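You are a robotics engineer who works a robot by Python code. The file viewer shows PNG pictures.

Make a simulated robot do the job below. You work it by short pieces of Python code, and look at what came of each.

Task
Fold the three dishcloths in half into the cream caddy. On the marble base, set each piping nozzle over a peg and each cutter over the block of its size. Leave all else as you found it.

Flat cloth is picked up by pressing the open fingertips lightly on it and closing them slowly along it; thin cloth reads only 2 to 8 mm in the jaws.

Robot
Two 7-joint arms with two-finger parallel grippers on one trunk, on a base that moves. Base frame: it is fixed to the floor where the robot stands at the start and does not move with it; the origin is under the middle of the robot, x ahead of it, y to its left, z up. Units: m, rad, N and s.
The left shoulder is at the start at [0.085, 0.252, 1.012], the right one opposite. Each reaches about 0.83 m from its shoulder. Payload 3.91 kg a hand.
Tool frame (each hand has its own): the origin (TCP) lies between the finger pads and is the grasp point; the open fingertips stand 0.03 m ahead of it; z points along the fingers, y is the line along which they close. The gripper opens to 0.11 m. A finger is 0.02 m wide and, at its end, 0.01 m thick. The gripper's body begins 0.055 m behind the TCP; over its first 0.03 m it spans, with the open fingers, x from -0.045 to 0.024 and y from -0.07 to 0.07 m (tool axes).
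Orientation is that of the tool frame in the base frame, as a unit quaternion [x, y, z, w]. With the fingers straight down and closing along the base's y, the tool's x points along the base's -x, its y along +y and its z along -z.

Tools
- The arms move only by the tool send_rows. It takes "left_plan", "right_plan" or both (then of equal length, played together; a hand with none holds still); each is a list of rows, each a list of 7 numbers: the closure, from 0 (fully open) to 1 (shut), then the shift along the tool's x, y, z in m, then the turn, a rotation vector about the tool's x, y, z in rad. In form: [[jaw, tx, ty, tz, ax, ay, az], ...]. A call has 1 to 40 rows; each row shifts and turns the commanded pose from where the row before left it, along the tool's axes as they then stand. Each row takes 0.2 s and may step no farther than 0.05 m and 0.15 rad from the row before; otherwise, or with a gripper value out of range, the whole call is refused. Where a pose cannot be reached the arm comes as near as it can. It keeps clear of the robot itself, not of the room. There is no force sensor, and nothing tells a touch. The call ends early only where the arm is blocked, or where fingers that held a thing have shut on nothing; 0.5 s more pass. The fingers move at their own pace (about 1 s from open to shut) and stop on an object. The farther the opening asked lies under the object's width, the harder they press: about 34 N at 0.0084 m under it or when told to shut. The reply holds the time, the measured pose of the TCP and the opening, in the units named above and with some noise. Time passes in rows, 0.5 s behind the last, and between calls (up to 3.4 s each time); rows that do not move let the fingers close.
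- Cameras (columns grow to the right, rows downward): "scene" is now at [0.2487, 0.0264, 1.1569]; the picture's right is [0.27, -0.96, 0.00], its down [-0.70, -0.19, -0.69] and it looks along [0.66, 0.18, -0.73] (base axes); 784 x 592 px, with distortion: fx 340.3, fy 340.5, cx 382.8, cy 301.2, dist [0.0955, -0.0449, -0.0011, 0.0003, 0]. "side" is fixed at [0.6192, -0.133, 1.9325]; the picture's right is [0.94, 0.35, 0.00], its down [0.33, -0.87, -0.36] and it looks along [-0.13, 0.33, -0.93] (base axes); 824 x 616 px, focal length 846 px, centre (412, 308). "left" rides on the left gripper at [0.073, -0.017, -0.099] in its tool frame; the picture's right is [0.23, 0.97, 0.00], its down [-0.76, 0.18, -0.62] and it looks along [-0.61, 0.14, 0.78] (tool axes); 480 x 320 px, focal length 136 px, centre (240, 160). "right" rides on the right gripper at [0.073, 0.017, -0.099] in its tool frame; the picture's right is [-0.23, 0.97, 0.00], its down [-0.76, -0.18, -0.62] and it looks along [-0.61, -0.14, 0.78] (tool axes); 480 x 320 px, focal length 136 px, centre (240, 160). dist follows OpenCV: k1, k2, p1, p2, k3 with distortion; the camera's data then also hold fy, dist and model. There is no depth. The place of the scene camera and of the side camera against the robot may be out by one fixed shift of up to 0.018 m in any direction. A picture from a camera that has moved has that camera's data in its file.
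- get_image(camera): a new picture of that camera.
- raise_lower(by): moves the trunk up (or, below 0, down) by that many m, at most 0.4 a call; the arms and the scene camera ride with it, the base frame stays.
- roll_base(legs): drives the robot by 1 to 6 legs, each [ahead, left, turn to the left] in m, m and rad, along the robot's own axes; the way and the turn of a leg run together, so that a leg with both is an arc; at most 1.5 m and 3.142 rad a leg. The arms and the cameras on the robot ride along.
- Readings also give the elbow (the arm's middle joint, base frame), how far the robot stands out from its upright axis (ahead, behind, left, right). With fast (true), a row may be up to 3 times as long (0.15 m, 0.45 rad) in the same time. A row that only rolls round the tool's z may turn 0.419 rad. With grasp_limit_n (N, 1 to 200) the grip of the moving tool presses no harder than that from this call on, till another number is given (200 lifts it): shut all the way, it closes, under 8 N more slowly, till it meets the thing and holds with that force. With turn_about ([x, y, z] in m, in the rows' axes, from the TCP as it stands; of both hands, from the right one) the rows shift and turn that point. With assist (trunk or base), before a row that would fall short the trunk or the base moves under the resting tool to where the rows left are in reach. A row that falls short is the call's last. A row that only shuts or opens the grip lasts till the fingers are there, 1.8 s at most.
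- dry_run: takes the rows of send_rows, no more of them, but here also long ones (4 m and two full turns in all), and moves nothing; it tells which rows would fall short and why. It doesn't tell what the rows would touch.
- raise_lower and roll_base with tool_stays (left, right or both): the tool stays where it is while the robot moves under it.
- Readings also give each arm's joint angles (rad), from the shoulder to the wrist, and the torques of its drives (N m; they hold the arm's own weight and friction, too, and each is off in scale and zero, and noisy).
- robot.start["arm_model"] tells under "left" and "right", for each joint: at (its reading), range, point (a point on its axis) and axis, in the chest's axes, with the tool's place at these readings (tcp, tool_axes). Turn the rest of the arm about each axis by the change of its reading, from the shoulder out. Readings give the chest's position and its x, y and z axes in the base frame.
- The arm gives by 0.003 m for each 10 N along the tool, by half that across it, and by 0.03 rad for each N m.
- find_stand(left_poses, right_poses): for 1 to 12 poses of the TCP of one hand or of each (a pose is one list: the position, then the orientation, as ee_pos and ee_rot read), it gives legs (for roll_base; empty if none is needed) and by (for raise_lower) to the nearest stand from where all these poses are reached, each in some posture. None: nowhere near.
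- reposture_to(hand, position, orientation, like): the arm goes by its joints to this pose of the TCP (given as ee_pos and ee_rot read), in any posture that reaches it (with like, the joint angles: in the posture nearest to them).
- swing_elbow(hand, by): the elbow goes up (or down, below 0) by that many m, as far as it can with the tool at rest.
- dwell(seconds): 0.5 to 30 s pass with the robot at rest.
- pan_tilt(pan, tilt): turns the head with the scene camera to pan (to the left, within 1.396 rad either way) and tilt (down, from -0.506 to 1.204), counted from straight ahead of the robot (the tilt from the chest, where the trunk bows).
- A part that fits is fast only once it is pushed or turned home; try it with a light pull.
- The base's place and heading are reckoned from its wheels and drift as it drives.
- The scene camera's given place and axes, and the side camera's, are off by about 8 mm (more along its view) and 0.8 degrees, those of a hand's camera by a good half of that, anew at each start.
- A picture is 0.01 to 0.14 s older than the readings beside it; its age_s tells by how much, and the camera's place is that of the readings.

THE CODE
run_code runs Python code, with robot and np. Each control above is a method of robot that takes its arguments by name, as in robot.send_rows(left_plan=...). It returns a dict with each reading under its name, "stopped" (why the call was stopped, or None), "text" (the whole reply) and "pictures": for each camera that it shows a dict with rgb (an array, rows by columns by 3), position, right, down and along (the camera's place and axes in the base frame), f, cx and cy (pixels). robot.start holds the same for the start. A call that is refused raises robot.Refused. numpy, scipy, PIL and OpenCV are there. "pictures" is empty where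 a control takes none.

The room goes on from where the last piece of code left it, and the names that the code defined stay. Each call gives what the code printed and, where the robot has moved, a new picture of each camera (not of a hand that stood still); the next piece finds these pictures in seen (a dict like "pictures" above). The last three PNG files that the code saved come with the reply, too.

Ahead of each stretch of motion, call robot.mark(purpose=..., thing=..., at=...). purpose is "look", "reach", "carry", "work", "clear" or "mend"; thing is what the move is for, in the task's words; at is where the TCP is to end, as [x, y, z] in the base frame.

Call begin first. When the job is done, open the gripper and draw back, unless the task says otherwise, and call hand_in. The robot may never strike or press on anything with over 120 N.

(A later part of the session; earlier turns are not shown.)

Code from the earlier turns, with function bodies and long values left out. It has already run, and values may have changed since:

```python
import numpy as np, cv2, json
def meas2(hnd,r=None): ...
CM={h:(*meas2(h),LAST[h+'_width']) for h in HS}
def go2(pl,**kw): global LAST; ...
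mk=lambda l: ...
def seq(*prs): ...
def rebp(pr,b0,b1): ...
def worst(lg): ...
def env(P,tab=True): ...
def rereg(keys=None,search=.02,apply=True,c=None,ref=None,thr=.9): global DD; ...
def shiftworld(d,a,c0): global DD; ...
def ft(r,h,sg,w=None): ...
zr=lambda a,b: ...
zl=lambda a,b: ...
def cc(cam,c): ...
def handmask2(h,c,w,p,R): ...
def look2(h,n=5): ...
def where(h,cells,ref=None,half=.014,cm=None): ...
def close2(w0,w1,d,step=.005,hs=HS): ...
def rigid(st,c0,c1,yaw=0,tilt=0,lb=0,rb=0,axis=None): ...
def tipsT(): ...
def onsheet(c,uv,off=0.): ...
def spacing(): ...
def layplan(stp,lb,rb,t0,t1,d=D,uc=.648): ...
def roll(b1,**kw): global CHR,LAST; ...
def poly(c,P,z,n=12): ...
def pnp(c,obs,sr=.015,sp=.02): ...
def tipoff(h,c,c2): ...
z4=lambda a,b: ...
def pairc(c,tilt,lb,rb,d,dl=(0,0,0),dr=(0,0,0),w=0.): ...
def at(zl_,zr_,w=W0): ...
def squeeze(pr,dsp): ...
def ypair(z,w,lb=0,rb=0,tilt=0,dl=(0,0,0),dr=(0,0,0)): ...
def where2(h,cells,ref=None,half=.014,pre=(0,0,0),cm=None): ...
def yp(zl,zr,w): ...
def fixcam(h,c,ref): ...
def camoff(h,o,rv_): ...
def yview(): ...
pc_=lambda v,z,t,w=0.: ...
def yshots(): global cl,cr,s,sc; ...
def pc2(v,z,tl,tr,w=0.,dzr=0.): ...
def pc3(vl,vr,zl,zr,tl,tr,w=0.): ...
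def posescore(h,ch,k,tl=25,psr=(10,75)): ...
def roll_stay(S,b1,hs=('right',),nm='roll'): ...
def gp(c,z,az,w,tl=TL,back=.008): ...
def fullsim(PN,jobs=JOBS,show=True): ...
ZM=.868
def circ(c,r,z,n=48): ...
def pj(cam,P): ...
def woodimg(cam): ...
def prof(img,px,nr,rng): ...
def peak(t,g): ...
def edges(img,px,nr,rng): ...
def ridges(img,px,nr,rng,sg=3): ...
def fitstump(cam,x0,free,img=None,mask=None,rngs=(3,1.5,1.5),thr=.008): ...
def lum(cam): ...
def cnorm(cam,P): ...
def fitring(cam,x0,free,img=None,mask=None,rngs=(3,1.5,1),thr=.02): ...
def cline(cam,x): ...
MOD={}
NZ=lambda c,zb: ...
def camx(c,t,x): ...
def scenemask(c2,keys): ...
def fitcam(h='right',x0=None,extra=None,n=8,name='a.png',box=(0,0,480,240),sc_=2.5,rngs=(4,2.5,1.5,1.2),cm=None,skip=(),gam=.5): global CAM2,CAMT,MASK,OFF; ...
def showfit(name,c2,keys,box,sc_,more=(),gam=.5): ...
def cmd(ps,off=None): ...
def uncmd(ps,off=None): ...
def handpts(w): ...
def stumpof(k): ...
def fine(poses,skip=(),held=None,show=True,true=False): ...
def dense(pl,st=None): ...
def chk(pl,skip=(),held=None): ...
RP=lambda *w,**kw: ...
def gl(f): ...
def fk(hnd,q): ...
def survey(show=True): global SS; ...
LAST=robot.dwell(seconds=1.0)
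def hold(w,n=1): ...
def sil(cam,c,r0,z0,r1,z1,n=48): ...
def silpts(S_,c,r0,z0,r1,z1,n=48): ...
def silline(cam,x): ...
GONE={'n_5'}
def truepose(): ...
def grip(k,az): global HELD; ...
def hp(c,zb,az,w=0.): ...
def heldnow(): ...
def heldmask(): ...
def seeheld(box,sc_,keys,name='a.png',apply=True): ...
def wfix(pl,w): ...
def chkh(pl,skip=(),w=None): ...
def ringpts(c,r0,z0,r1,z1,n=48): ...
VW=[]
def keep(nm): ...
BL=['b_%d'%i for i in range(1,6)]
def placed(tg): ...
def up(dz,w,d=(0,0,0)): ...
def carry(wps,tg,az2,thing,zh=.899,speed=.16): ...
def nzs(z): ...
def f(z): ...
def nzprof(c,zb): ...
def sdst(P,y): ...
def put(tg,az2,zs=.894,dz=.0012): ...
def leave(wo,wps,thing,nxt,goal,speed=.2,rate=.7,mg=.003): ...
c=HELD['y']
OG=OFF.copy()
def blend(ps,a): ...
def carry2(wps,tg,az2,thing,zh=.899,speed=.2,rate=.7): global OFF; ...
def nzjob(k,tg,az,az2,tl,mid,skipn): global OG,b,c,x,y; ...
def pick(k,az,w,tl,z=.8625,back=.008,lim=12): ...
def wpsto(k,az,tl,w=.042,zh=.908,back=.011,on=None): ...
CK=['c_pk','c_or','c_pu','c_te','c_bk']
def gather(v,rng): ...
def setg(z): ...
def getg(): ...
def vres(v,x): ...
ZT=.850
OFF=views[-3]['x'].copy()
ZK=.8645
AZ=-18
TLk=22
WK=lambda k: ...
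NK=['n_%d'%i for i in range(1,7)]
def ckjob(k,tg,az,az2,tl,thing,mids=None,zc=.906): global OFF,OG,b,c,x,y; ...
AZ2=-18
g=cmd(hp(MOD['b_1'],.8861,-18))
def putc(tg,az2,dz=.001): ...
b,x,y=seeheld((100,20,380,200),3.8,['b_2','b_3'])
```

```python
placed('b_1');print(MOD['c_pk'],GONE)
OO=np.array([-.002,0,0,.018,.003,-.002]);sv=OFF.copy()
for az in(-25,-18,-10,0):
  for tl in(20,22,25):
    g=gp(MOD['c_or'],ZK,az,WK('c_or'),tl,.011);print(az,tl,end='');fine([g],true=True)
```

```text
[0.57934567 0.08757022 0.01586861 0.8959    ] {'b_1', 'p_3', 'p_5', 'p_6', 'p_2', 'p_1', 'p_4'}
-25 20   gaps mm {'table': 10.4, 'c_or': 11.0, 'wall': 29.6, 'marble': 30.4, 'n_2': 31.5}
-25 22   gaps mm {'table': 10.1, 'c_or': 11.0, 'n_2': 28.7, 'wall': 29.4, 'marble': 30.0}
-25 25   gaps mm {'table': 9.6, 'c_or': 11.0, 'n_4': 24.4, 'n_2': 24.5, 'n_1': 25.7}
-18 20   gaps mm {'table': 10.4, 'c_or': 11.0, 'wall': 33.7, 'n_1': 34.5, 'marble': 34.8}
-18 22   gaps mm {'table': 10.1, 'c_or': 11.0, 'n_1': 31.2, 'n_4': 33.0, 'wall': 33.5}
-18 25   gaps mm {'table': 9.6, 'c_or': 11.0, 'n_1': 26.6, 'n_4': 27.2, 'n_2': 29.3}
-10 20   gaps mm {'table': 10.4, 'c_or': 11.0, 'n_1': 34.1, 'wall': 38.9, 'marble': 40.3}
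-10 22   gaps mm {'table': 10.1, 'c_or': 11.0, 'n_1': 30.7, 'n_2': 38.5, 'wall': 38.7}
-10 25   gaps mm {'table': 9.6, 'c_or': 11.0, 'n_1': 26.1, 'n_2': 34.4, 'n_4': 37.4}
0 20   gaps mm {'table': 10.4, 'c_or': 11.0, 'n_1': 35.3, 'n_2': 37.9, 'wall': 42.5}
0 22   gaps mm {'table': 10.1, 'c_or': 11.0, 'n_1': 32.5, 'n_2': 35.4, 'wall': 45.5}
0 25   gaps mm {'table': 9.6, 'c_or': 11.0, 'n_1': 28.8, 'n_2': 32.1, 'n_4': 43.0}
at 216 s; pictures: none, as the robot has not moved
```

```python
k='c_or';AZ=-18;TLk=22
W_=wpsto(k,AZ,TLk,w=WK(k),zh=.897,on=OO)
W_[0]=(W_[0][0],W_[0][1],.043);W_[1]=(W_[1][0],W_[1][1],.05)
leave(.041,W_,'pink cutter','orange cutter',cmd(gp(MOD[k],ZK,AZ,WK(k),TLk,.011),OO))
x=fitcam(x0=OO,box=(40,0,440,220),sc_=2.8,skip=NK);keep(k+' hover')
```

```text
7 rows; arm 0.085 hand 0.039 chest 0.137 gap 0.269 lim 0.49(j4) err 0.000 q [ 1.36  1.32 -1.28  1.24 -2.01  1.2  -1.9 ] E [ 0.446 -0.057  1.172]
   gaps mm {'c_pk': 3.6, 'b_2': 12.3, 'c_or': 17.1, 'marble': 17.5, 'n_2': 26.4}
   11 rows; arm 0.085 hand 0.039 chest 0.136 gap 0.269 lim 0.49(j4) err 0.000 q [ 1.31  1.29 -1.31  1.2  -2.01  1.13 -1.89] E [ 0.447 -0.05   1.161]
   gaps mm {'c_pk': 3.6, 'c_or': 8.9, 'table': 9.1, 'b_2': 12.3, 'marble': 17.5}
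t 216.9 stopped None base [-0.081  0.186 51.862] chest z 1.224
  right p [0.5756 0.0917 0.9106] err [-0.4 -0.6 -0.5] [ 0.001 -0.003 -0.003] w 0.0408 q [1.253, 1.639, -1.417, 1.993, -2.154, 1.21, -1.36] E [ 0.403 -0.141  1.218]
t 218.7 stopped None base [-0.081  0.186 51.862] chest z 1.2226
  right p [0.7414 0.113  0.9256] err [-0.3 -0.9  0.9] [-0.001 -0.    -0.002] w 0.063 q [1.407, 1.328, -1.34, 1.248, -1.995, 1.199, -1.897] E [ 0.446 -0.057  1.175]
off mm [-1.8  0.4 -0.2] turn [ 0.0259  0.0029 -0.0002] sd [0.6 0.3 0.6] | c_or:72/0.09 c_bk:72/0.18
   true tip [0.7503 0.1094 0.8977]
at 219 s; pictures: scene, right, side, a.png
```

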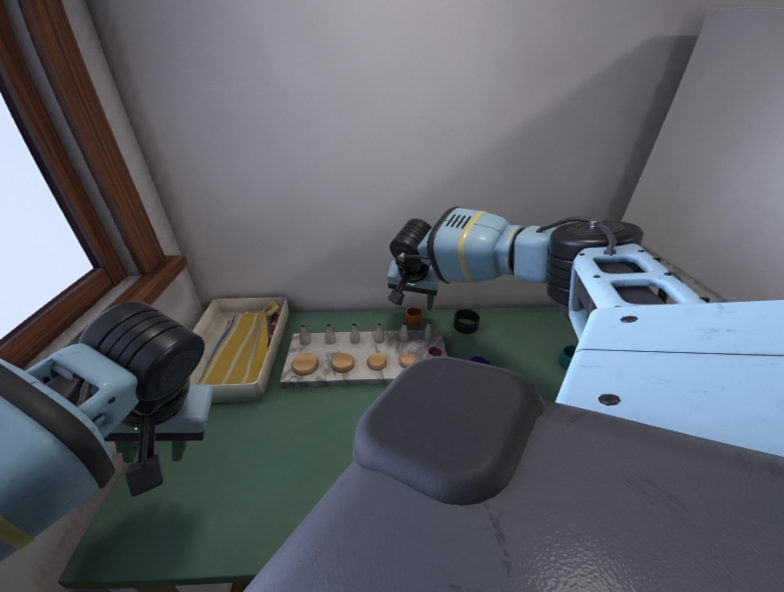

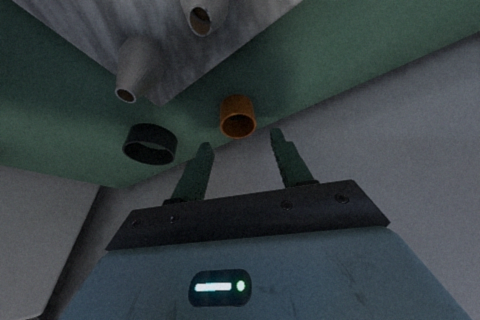

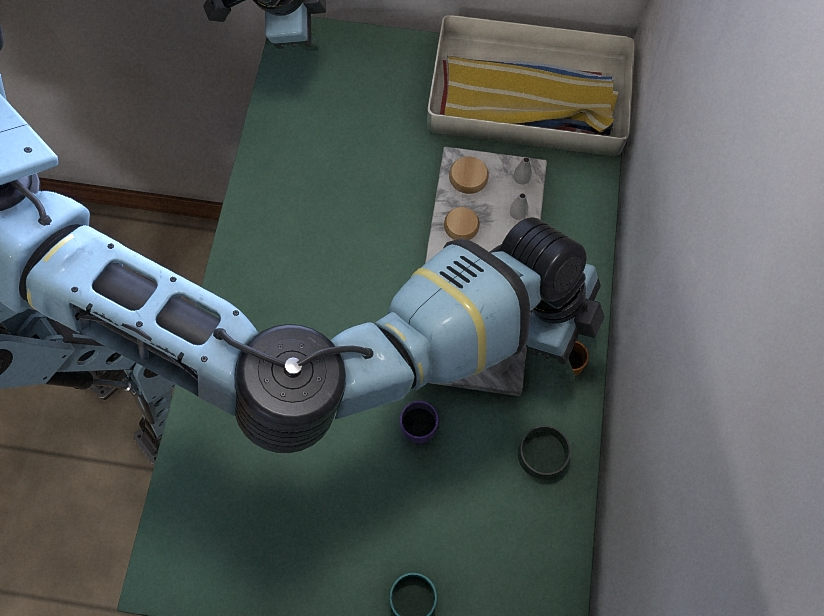

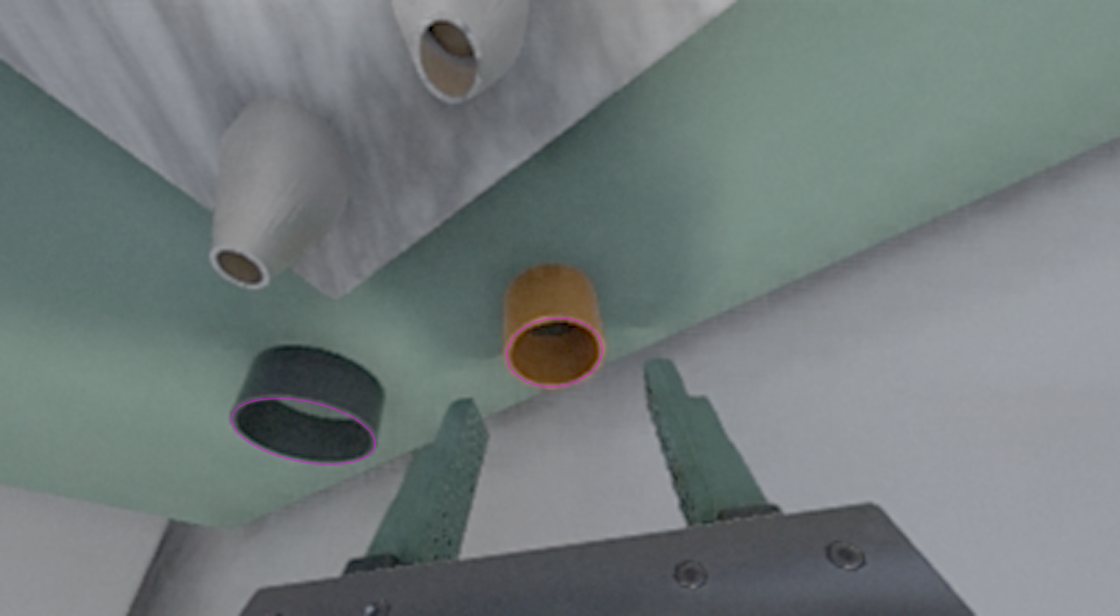

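```python
def overn(az,az2):
    def f(c,T_):
        d=(T_-c)/np.linalg.norm(T_-c);s0=(c[0]-.6547)/-d[0];m=c+s0*d;a=lambda t:az+(az2-az)*t
        return [(hp(c,.872,az),0),(hp(c+.018*d,.912,a(.1)),.1),(hp(m-.022*d,.929,a(.4)),.4),(hp(m+.02*d,.929,a(.7)),.7),(hp(T_-.018*d,.913,az2),1)]
    return f
OFF=np.r_[OFF[:3],(OFF[3:]+OO[3:])/2]
OP=np.array([-.003,-.0018,-.0004,.015,.005,-.003])
ckjob('c_or','b_2',-18,-18,22,'orange cutter',mids=overn(-18,-18))
```

```text
4 rows; arm 0.085 hand 0.040 chest 0.136 gap 0.324 lim 0.83(j6) err 0.000 q [ 1.35  1.29 -1.37  1.2  -2.    1.12 -1.88] E [ 0.448 -0.049  1.164]
   gaps mm {'table': 10.1, 'c_or': 10.8, 'n_1': 31.2, 'n_4': 33.0, 'wall': 33.4}
t 219.9 stopped None base [-0.081  0.186 51.862] chest z 1.2226
  right p [0.7411 0.1137 0.8924] err [-0.4  0.   0. ] [ 0.001 -0.004  0.001] w 0.063 q [1.351, 1.293, -1.358, 1.203, -2.0, 1.122, -1.878] E [ 0.448 -0.049  1.163]
t 221.3 stopped None base [-0.081  0.186 51.862] chest z 1.2226
  right p [0.7411 0.1137 0.8924] err [-0.4  0.   0. ] [ 0.001 -0.004  0.001] w 0.0397 q [1.351, 1.293, -1.358, 1.203, -2.0, 1.122, -1.878] E [ 0.448 -0.049  1.163]
   width 0.0397
off mm [ 0.  -2.2 -1.4] turn [ 0.0261  0.004  -0.0006] sd [1.4 1.5 1.1] | c_bk:72/0.18
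   true tip [0.752  0.1075 0.8633]
   weak fit, keeping the hover offset
   rim after closing [0.8 0.3] 0.27 0.5
   in hand mm [ 8.3  0.6 42.3]
   7 rows; arm 0.085 hand 0.040 chest 0.137 gap 0.220 lim 0.54(j4) err 0.000 q [ 1.35  1.51 -1.39  1.98 -2.13  1.36 -1.34] E [ 0.424 -0.109  1.198]
   gaps mm {'b_2': 5.7, 'table': 6.8, 'n_1': 13.4, 'c_pk': 13.5, 'marble': 18.6}
   10 rows; arm 0.085 hand 0.040 chest 0.137 gap 0.220 lim 0.54(j4) err 0.000 q [ 1.33  1.49 -1.41  1.96 -2.16  1.33 -1.32] E [ 0.426 -0.105  1.193]
   gaps mm {'marble': 1.0, 'c_pk': 5.7, 'table': 6.4, 'n_1': 13.2, 'b_3': 13.7}
t 223.1 stopped None base [-0.081  0.186 51.862] chest z 1.2226
  right p [0.574  0.1489 0.9288] err [-0.4 -0.4 -0.3] [ 0.    -0.005 -0.004] w 0.0397 q [1.304, 1.513, -1.34, 1.983, -2.138, 1.368, -1.335] E [ 0.423 -0.11   1.197]
off mm [-3.6 -2.8 -0.6] turn [ 0.0144  0.0058 -0.0017] sd [0.2 0.2 0.1] | b_2:20/0.18 b_3:67/0.19 b_4:132/0.10 c_pk:18/0.57 c_pu:72/0.14
   true tip [0.5813 0.1422 0.9006]
   held base [0.5784 0.1438 0.886 ] rim seen off by mm [ 0.  -0.5] res 0.34 frac 0.53
   cutter minus block mm [-0.9 -1.9]
at 223 s; pictures: scene, right, side, b.png, a.png
```

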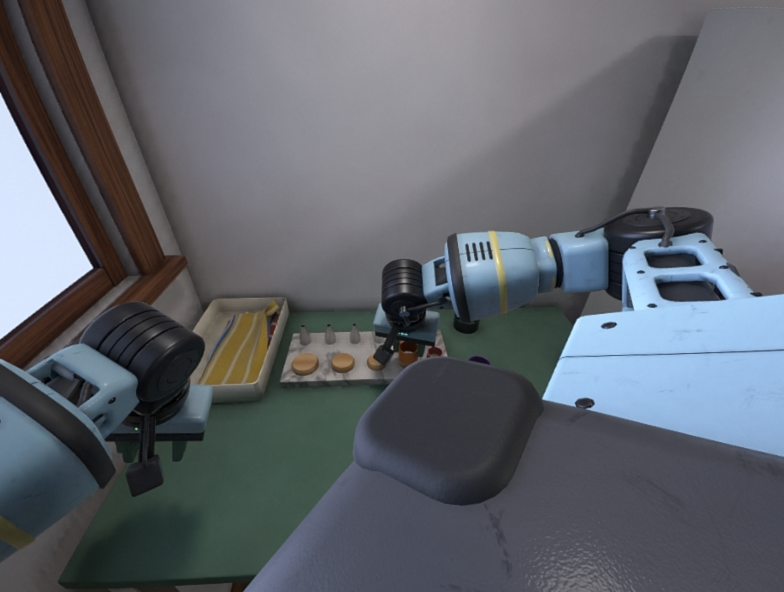

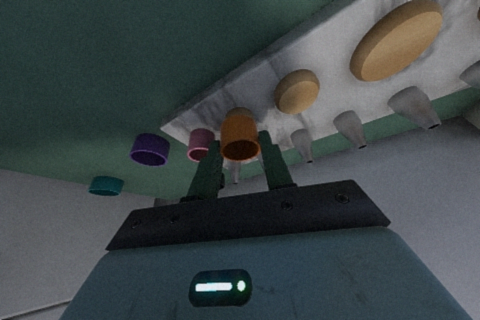

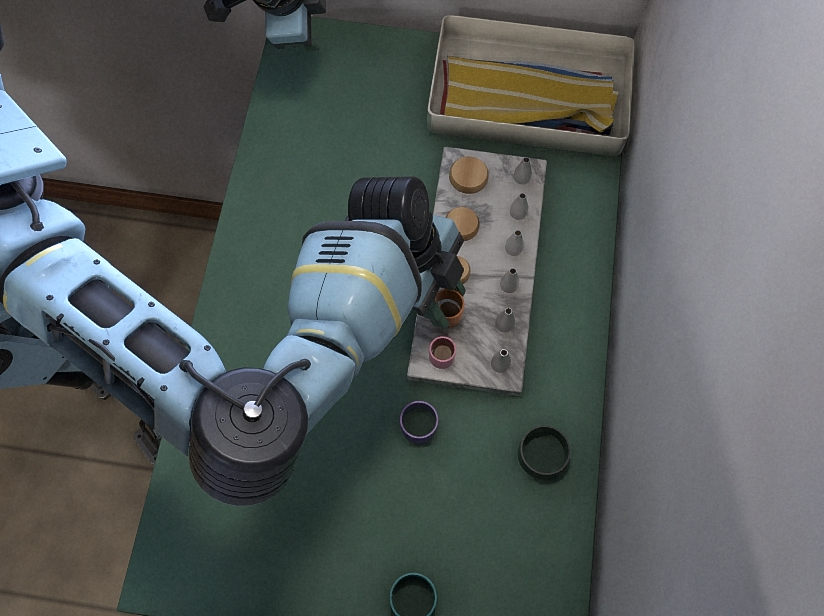

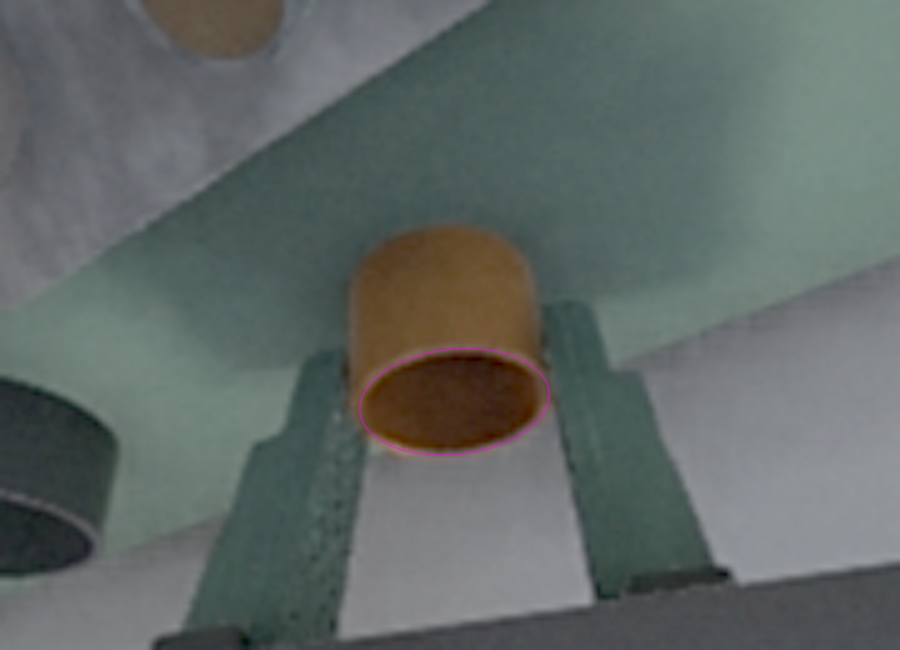

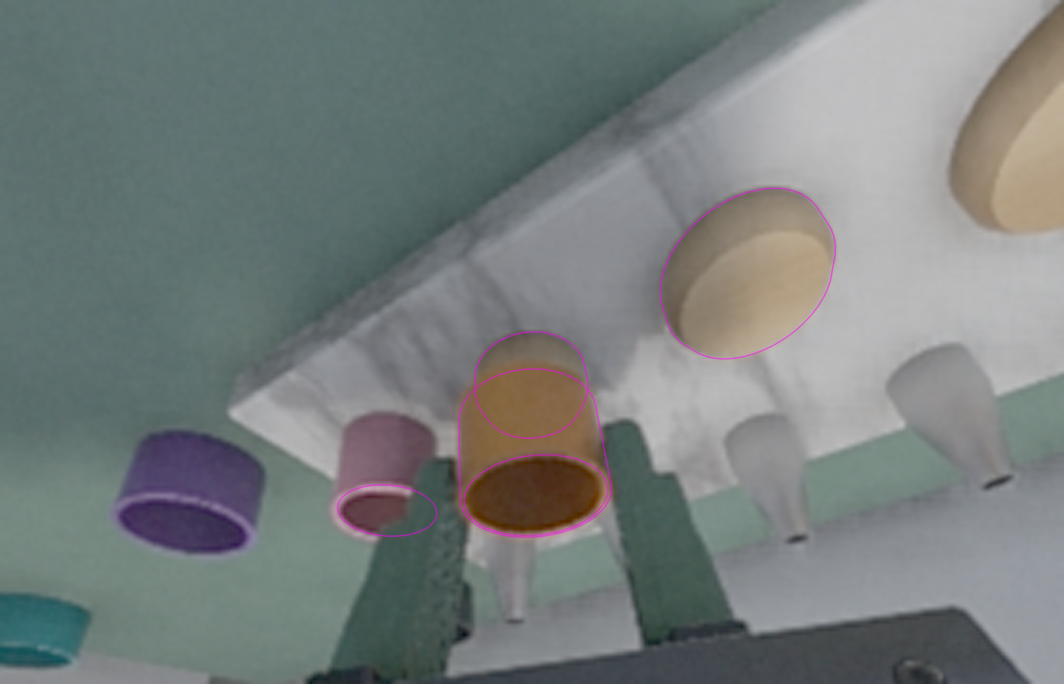

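```python
from PIL import Image
ims=[robot.get_image(camera='right')['pictures']['right']['rgb'].astype(float) for _ in range(6)]
im=np.mean(ims,0);x0,y0,x1,y1=205,95,275,170;s=12
cr=im[y0:y1,x0:x1];cr=np.clip(cr*2.0,0,255).astype(np.uint8);big=cv2.resize(cr,None,fx=s,fy=s,interpolation=cv2.INTER_CUBIC)
big2=big.copy()
st=np.array([x[0],x[1],y[2]+.001,b[2],y[2]+.001,y[3]])
for L in (silline(CAM2,st),cline(CAM2,x),silline(CAM2,MOD['b_2'])):
    cv2.polylines(big2,[((L-[x0,y0]+.5)*s).astype(np.int32)],True,(255,0,255),1)
Image.fromarray(np.concatenate([big,big2],1)).save('a.png')
```

```text
at 223 s; pictures: a.png
```

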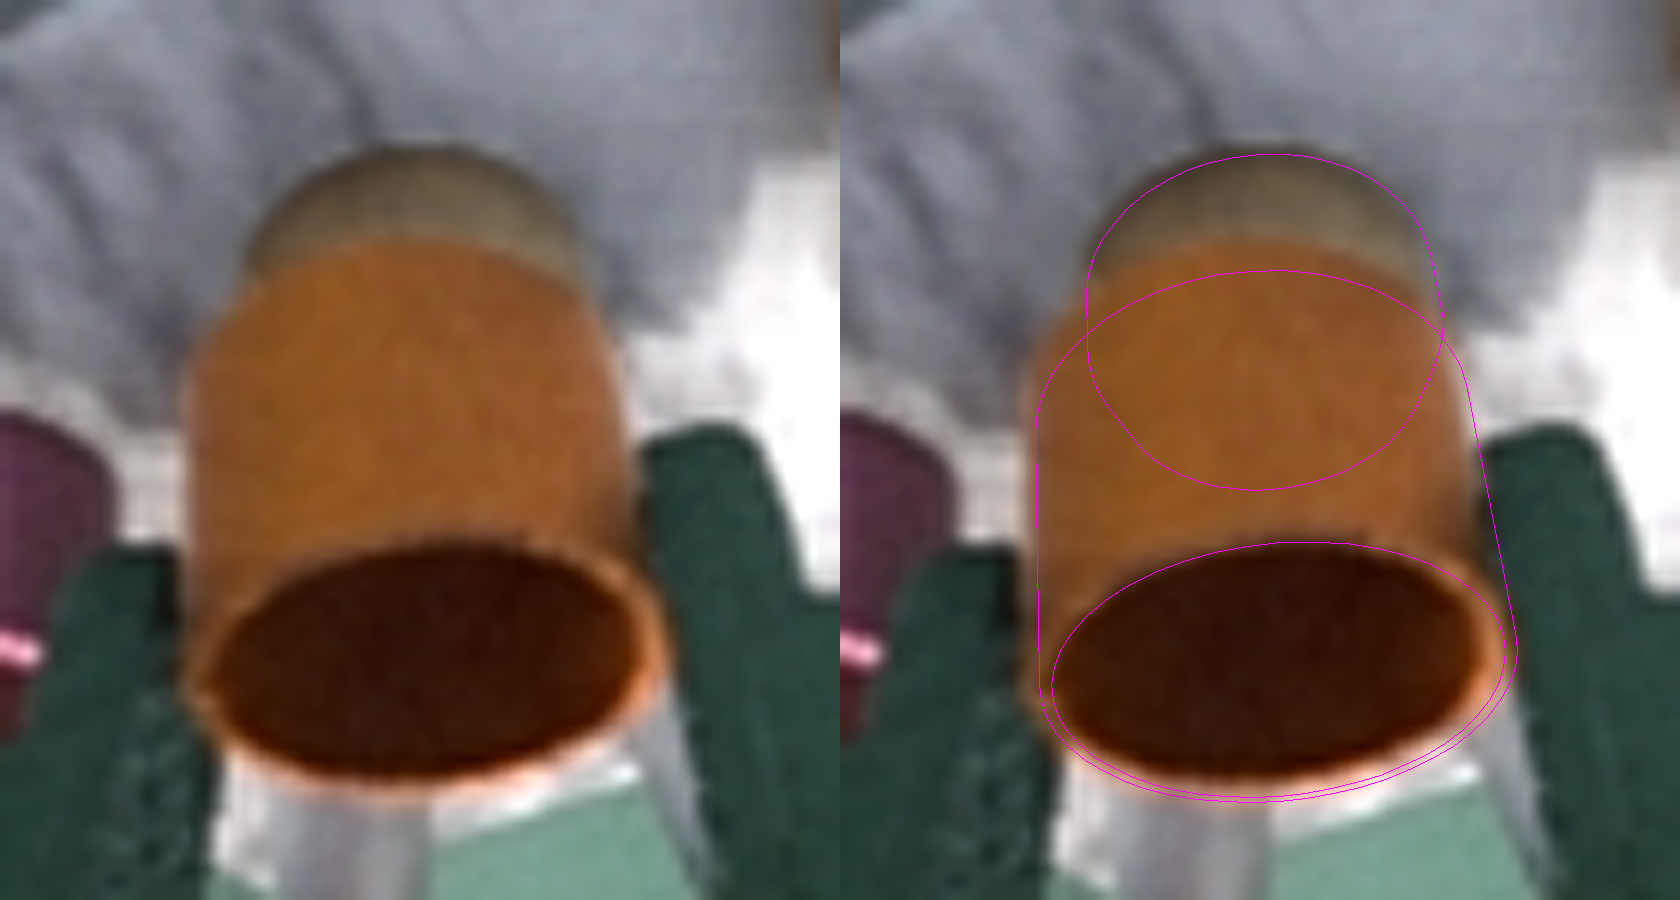

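```python
def ov(c,Ls,box,s,g=2.0):
    x0,y0,x1,y1=box;cr=np.clip(c['rgb'][y0:y1,x0:x1]*g,0,255).astype(np.uint8);big=np.ascontiguousarray(cv2.resize(cr,None,fx=s,fy=s,interpolation=cv2.INTER_CUBIC))
    for L in Ls: cv2.polylines(big,[((L-[x0,y0])*s).astype(np.int32)],True,(255,0,255),1)
    return big
out=[]
for v in VW[-3:]:
    print(v['nm'])
v=VW[-3];c2=camx(v['c'],v['t'],v['x']);yy=v['mod']['c_or'];st=np.array([yy[0],yy[1],yy[2]+.001,ZT,yy[2]+.001,yy[3]])
out.append(ov(c2,[silline(c2,st),cline(c2,yy)],(210,85,270,170),9))
v=VW[-2];c2=camx(v['c'],v['t'],OG);yy=HELD['y'];st=np.array([yy[0],yy[1],yy[2]+.001,ZT,yy[2]+.001,yy[3]])
out.append(ov(c2,[silline(c2,st),cline(c2,yy)],(210,85,270,170),9))
st=np.array([x[0],x[1],y[2]+.001,b[2],y[2]+.001,y[3]])
out.append(ov(CAM2,[silline(CAM2,st),cline(CAM2,x)],(210,85,270,170),9))
Image.fromarray(np.concatenate(out,1)).save('a.png')
```

```text
c_or hover
c_or grasp
b_2 hover
at 223 s; pictures: a.png
```

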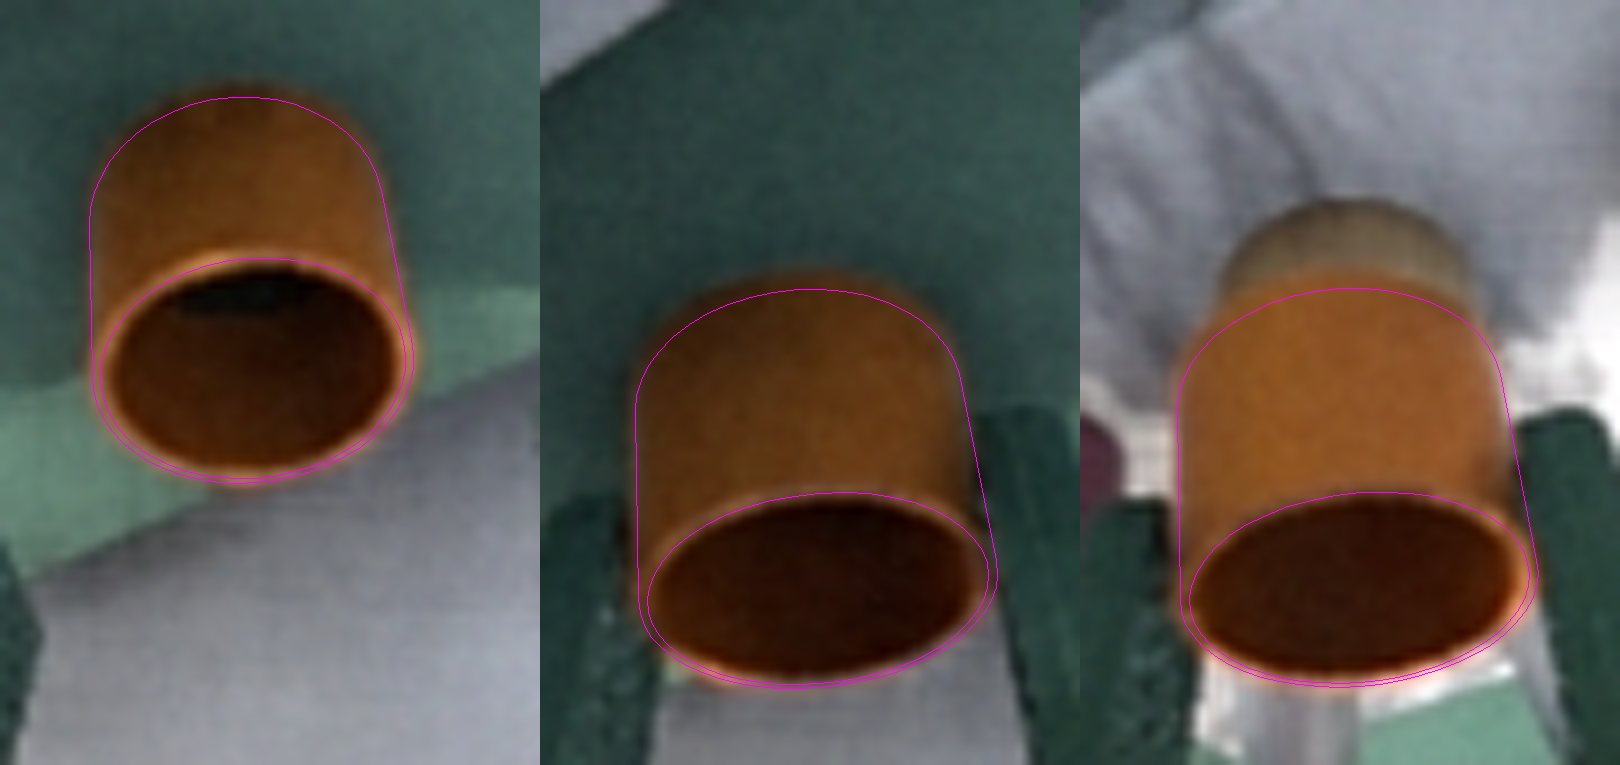

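```python
putc('b_2',-18,dz=.0014)
x=fitcam(extra=heldmask(),name=None,skip=NK);b,x,y=seeheld((100,20,380,200),3.8,['c_pk','b_3'])
print('cutter minus block',((x[:2]-MOD['b_2'][:2])*1e3).round(1))
```

```text
corr mm [0.8 1.6] down mm 16.6
   3 rows; arm 0.138 hand 0.206 chest 0.142 gap 0.220 lim 0.55(j4) err 0.000 q [ 1.28  1.49 -1.36  1.95 -2.16  1.33 -1.33] E [ 0.427 -0.105  1.191]
   gaps mm {'marble': 1.7, 'c_pk': 6.6, 'b_3': 13.8, 'table': 19.2, 'n_1': 42.3}
t 224.2 stopped None base [-0.081  0.186 51.862] chest z 1.2226
  right p [0.5751 0.1503 0.9129] err [-0.  -0.5  0.4] [-0.001 -0.008 -0.002] w 0.0397 q [1.279, 1.491, -1.354, 1.958, -2.164, 1.337, -1.321] E [ 0.426 -0.105  1.191]
   err mm [-0.  -0.5  0.4]
off mm [-3.5 -2.4 -0.7] turn [ 0.0151  0.0074 -0.0024] sd [0.1 0.1 0.1] | b_3:70/0.18 b_4:167/0.08 c_pk:10/0.40 c_pu:72/0.13
   true tip [0.5827 0.1439 0.8846]
   held base [0.5797 0.1456 0.87  ] rim seen off by mm [-0.5 -0.4] res 0.27 frac 0.51
cutter minus block [-0.2  0. ]
at 224 s; pictures: scene, right, side, a.png
```

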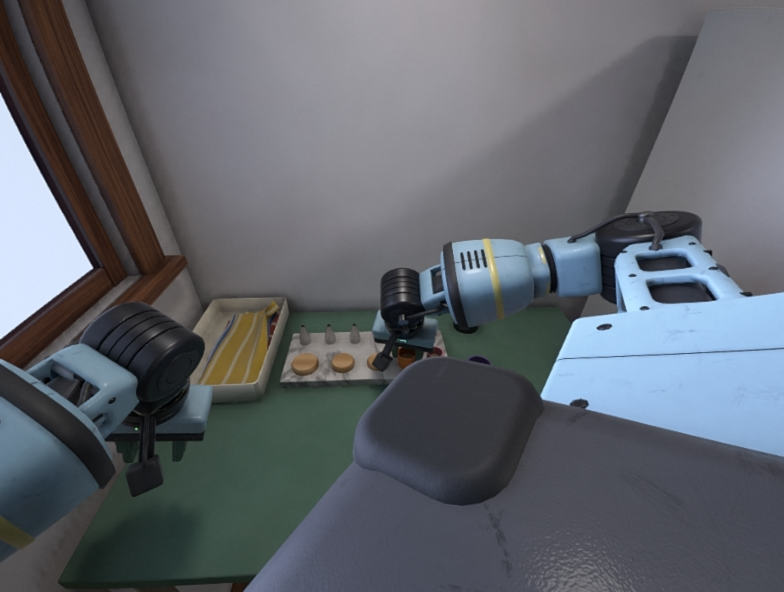

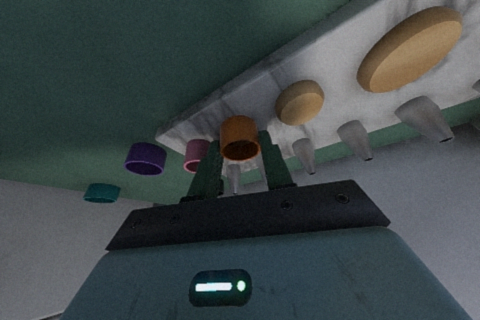

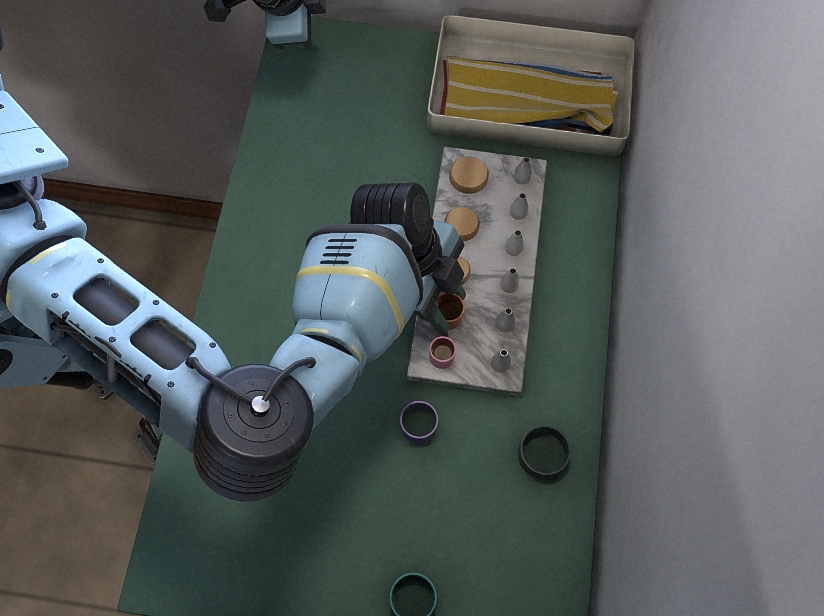

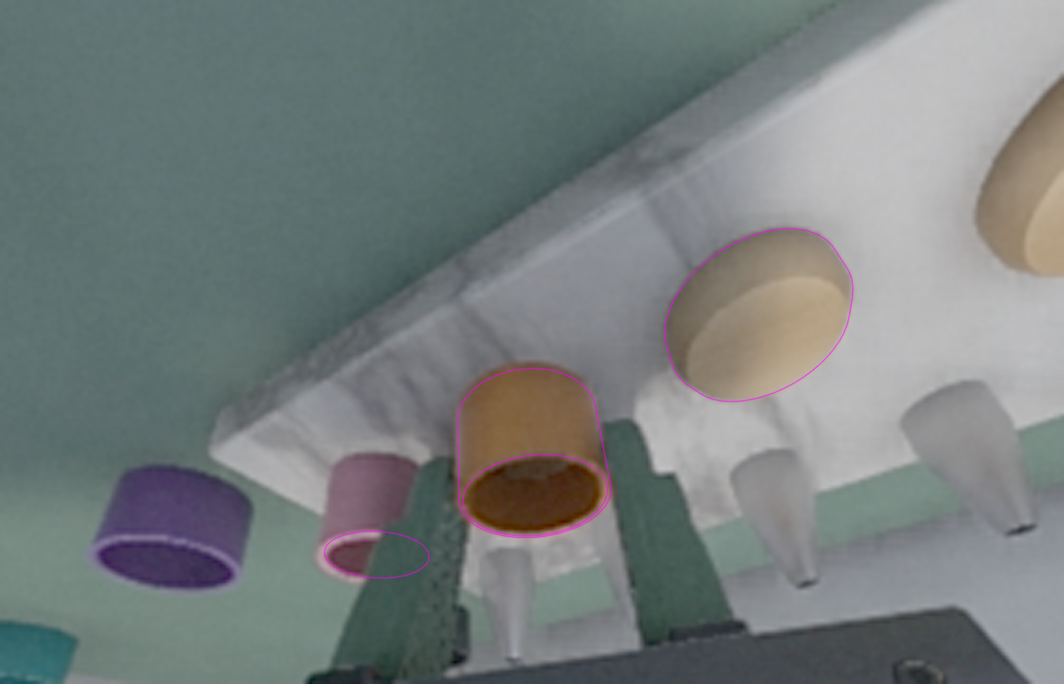

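```python
placed('b_2')
for k,ws in(('c_pu',(.066,.07)),('c_te',(.076,)),('c_bk',(.08,.084))):
  for az in(-30,-24,-18):
    for w in ws:
      g=gp(MOD[k],ZK,az,w,22,.011);print(k,az,w,end='');fine([g],true=True)
```

```text
c_pu -30 0.066   gaps mm {'c_pu': 9.1, 'table': 10.1, 'marble': 11.0, 'c_pk': 20.8, 'c_or': 60.7}
c_pu -30 0.07   gaps mm {'marble': 9.4, 'table': 10.1, 'c_pu': 11.1, 'c_pk': 19.0, 'c_or': 60.7}
c_pu -24 0.066   gaps mm {'c_pu': 9.1, 'marble': 9.8, 'table': 10.1, 'c_pk': 22.4, 'c_or': 64.7}
c_pu -24 0.07   gaps mm {'marble': 8.1, 'table': 10.1, 'c_pu': 11.1, 'c_pk': 20.4, 'c_or': 64.7}
c_pu -18 0.066   gaps mm {'marble': 9.1, 'c_pu': 9.1, 'table': 10.1, 'c_pk': 24.5, 'c_or': 70.0}
c_pu -18 0.07   gaps mm {'marble': 7.4, 'table': 10.1, 'c_pu': 11.1, 'c_pk': 22.5, 'c_or': 70.0}
c_te -30 0.076   gaps mm {'table': 10.1, 'c_te': 10.7, 'fridge': 46.4, 'c_pu': 117.1, 'c_bk': 155.2}
c_te -24 0.076   gaps mm {'table': 10.1, 'c_te': 10.7, 'fridge': 42.6, 'c_pu': 117.6, 'c_bk': 155.3}
c_te -18 0.076   gaps mm {'table': 10.1, 'c_te': 10.7, 'fridge': 39.5, 'c_pu': 119.4, 'c_bk': 155.8}
c_bk -30 0.08   gaps mm {'c_bk': 9.1, 'table': 10.1, 'n_2': 32.8, 'wall': 46.1, 'marble': 54.0}
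c_bk -30 0.084   gaps mm {'table': 10.1, 'c_bk': 11.1, 'n_2': 32.8, 'wall': 45.1, 'marble': 53.9}
c_bk -24 0.08   gaps mm {'c_bk': 9.1, 'table': 10.1, 'n_2': 38.8, 'marble': 49.3, 'wall': 50.1}
c_bk -24 0.084   gaps mm {'table': 10.1, 'c_bk': 11.1, 'n_2': 38.8, 'marble': 49.3, 'wall': 49.3}
c_bk -18 0.08   gaps mm {'c_bk': 9.1, 'table': 10.1, 'marble': 44.1, 'n_2': 47.3, 'wall': 54.5}
c_bk -18 0.084   gaps mm {'table': 10.1, 'c_bk': 11.1, 'marble': 44.1, 'n_2': 47.3, 'wall': 53.8}
at 224 s; pictures: none, as the robot has not moved
```

```python
def nextck(k,wo,prev,nxt,on,az=-18,tl=22,zm=.93):
    p,R,_=CM['right'];t0=(p+.03*R[:,2])[:2];T_=MOD[k][:2];d=(T_-t0)/np.linalg.norm(T_-t0);w=WK(k)
    W_=[up(.022,wo),up(.04,wo+.004,.012*d),cmd(gp((t0+T_)/2,zm,az,(w+max(w,wo))/2,tl,.011),(OFF+on)/2),cmd(gp(T_-.025*d,.912,az,w,tl,.011),on),cmd(gp(T_,.897,az,w,tl,.011),on)]
    leave(wo,W_,prev,nxt,cmd(gp(MOD[k],ZK,az,w,tl,.011),on),mg=.002)
OU=np.array([-.0015,-.0012,-.0009,.016,.004,-.003])
nextck('c_pu',.046,'orange cutter','purple cutter',OU)
x=fitcam(x0=OU,box=(40,0,440,220),sc_=2.8,skip=NK);keep('c_pu hover')
```

```text
6 rows; arm 0.072 hand 0.206 chest 0.140 gap 0.218 lim 0.41(j4) err 0.000 q [ 1.23  1.92 -1.51  2.1  -2.13  1.01 -1.46] E [ 0.349 -0.193  1.269]
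   gaps mm {'c_or': 2.3, 'c_pk': 5.8, 'b_3': 13.4, 'c_pu': 18.3, 'marble': 19.2}
   10 rows; arm 0.072 hand 0.206 chest 0.140 gap 0.218 lim 0.41(j4) err 0.000 q [ 1.21  1.86 -1.57  2.05 -2.21  0.95 -1.39] E [ 0.362 -0.184  1.257]
   gaps mm {'c_or': 2.3, 'c_pk': 5.8, 'marble': 8.7, 'c_pu': 9.2, 'table': 10.2}
t 224.7 stopped None base [-0.081  0.186 51.862] chest z 1.2226
  right p [0.5753 0.1503 0.9128] err [ 0.2 -0.6  0.3] [-0.     0.003 -0.002] w 0.0456 q [1.279, 1.491, -1.353, 1.951, -2.154, 1.335, -1.33] E [ 0.426 -0.104  1.191]
t 226.4 stopped None base [-0.081  0.186 51.862] chest z 1.2247
  right p [ 5.558e-01 -4.000e-04  9.259e-01] err [-0.4 -1.6  0.3] [ 0.003 -0.005  0.003] w 0.0694 q [1.288, 1.916, -1.56, 2.098, -2.145, 1.021, -1.47] E [ 0.346 -0.197  1.265]
off mm [-1.1 -1.3 -2.1] turn [ 0.0128  0.0016 -0.001 ] sd [0.2 0.2 0.1] | c_pk:72/0.29 c_or:72/0.26 c_pu:72/0.36 c_te:55/0.38 c_bk:45/0.14
   true tip [ 0.5657 -0.0055  0.8961]
at 226 s; pictures: scene, right, side, a.png
```

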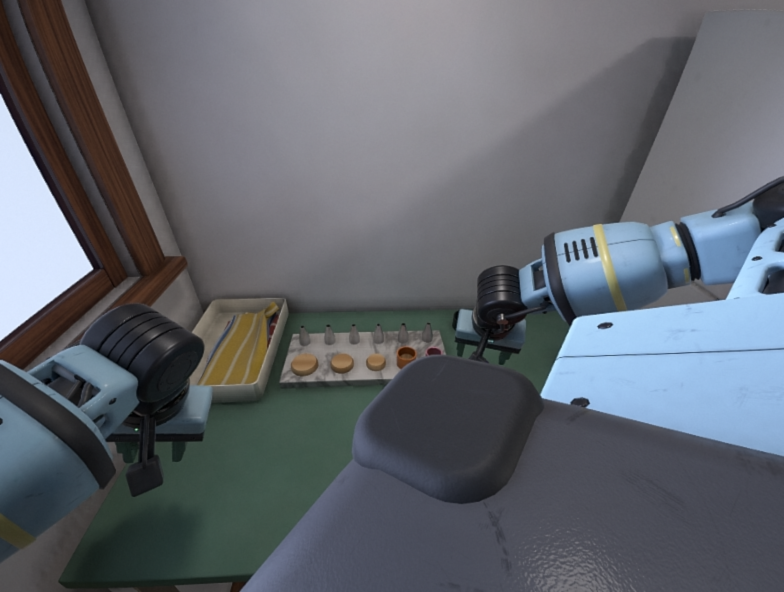

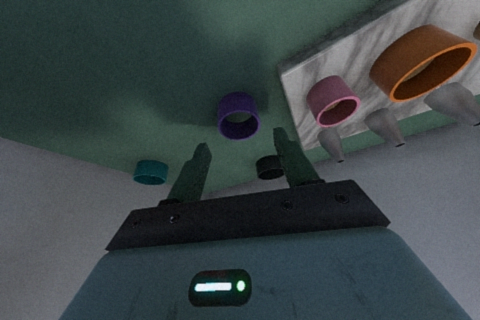

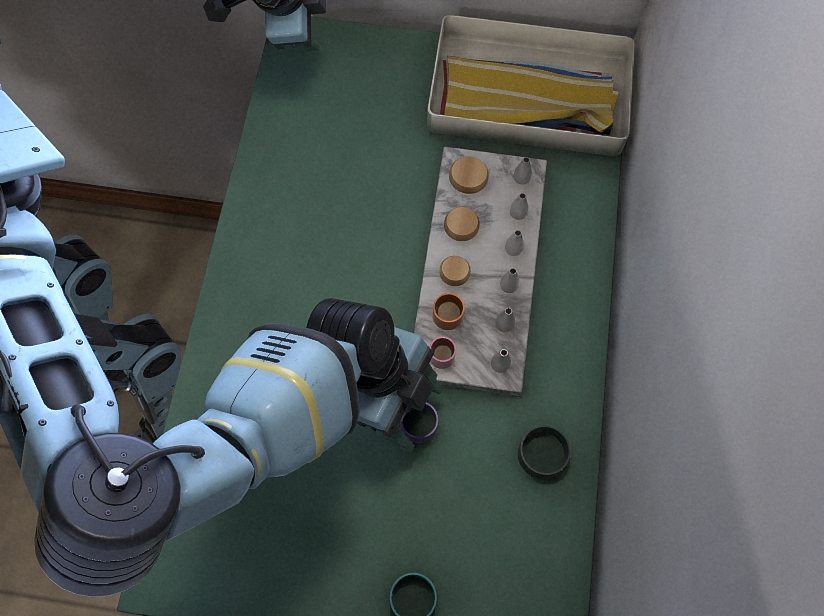

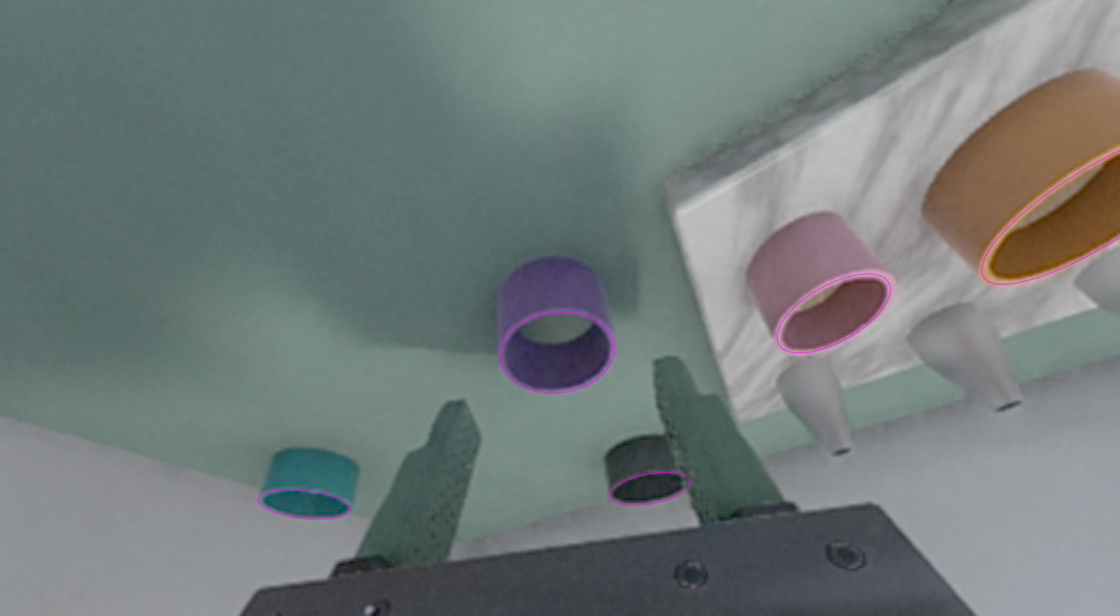

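```python
def overc(az,az2):
    def f(c,T_):
        d=(T_-c)/np.linalg.norm(T_-c);a=lambda t:az+(az2-az)*t
        return [(hp(c,.872,az),0),(hp(c+.018*d,.901,a(.1)),.1),(hp((c+T_)/2,.914,a(.5)),.5),(hp(T_-.03*d,.911,az2),.9),(hp(T_-.006*d,.902,az2),1)]
    return f
OP=np.array([-.0036,-.0028,-.0006,.015,.006,-.002])
ckjob('c_pu','b_3',-18,-18,22,'purple cutter',mids=overc(-18,-18))
```

```text
4 rows; arm 0.070 hand 0.225 chest 0.140 gap 0.348 lim 0.42(j4) err 0.000 q [ 1.27  1.86 -1.62  2.06 -2.21  0.97 -1.41] E [ 0.359 -0.187  1.253]
   gaps mm {'marble': 7.5, 'table': 10.1, 'c_pu': 11.0, 'c_pk': 22.7, 'c_or': 70.0}
t 227.5 stopped None base [-0.081  0.186 51.862] chest z 1.2247
  right p [5.554e-01 5.000e-04 8.941e-01] err [-0.4 -0.8 -0.2] [-0.    -0.005  0.004] w 0.0694 q [1.253, 1.857, -1.616, 2.054, -2.218, 0.962, -1.398] E [ 0.36  -0.186  1.255]
t 228.7 stopped None base [-0.081  0.186 51.862] chest z 1.2247
  right p [5.556e-01 6.000e-04 8.946e-01] err [-0.2 -0.7  0.3] [ 0.001 -0.001  0.005] w 0.0469 q [1.251, 1.857, -1.613, 2.053, -2.206, 0.962, -1.408] E [ 0.36  -0.186  1.255]
   width 0.0469
off mm [-2.6 -2.1 -2.1] turn [ 0.0139  0.0033 -0.0003] sd [0.4 0.3 0.2] | c_pk:72/0.11 c_or:42/0.24 c_te:42/0.19
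   true tip [ 0.5639 -0.0053  0.8647]
   weak fit, keeping the hover offset
   rim after closing [-0.4 -0.3] 0.12 0.54
   in hand mm [ 9.7  0.3 42. ]
   8 rows; arm 0.072 hand 0.205 chest 0.137 gap 0.166 lim 0.39(j4) err 0.000 q [ 1.36  1.32 -1.33  1.88 -2.15  1.48 -1.31] E [ 0.447 -0.056  1.17 ]
   gaps mm {'b_3': 4.0, 'table': 6.2, 'c_or': 8.8, 'c_pk': 13.6, 'marble': 16.9}
   11 rows; arm 0.072 hand 0.205 chest 0.137 gap 0.166 lim 0.39(j4) err 0.000 q [ 1.34  1.3  -1.35  1.86 -2.17  1.44 -1.3 ] E [ 0.447 -0.053  1.165]
   gaps mm {'marble': 1.0, 'c_or': 5.6, 'table': 7.6, 'b_4': 14.1, 'c_pk': 15.1}
t 230.7 stopped None base [-0.081  0.186 51.862] chest z 1.2231
  right p [0.576  0.2137 0.9301] err [-0.4 -0.9  0.6] [ 0.004 -0.005  0.   ] w 0.0469 q [1.34, 1.321, -1.304, 1.881, -2.155, 1.482, -1.309] E [ 0.445 -0.058  1.169]
off mm [-3.  -3.1 -1.4] turn [ 0.0187  0.004  -0.0002] sd [0.1 0.1 0.1] | b_3:19/0.10 b_4:91/0.31 b_5:120/0.09 c_pk:72/0.13 c_or:24/0.11
   true tip [0.584  0.2068 0.9011]
   held base [0.5797 0.2085 0.8863] rim seen off by mm [-0.1 -0. ] res 0.23 frac 0.58
   cutter minus block mm [ 0.2 -1.2]
at 231 s; pictures: scene, right, side, b.png, a.png
```

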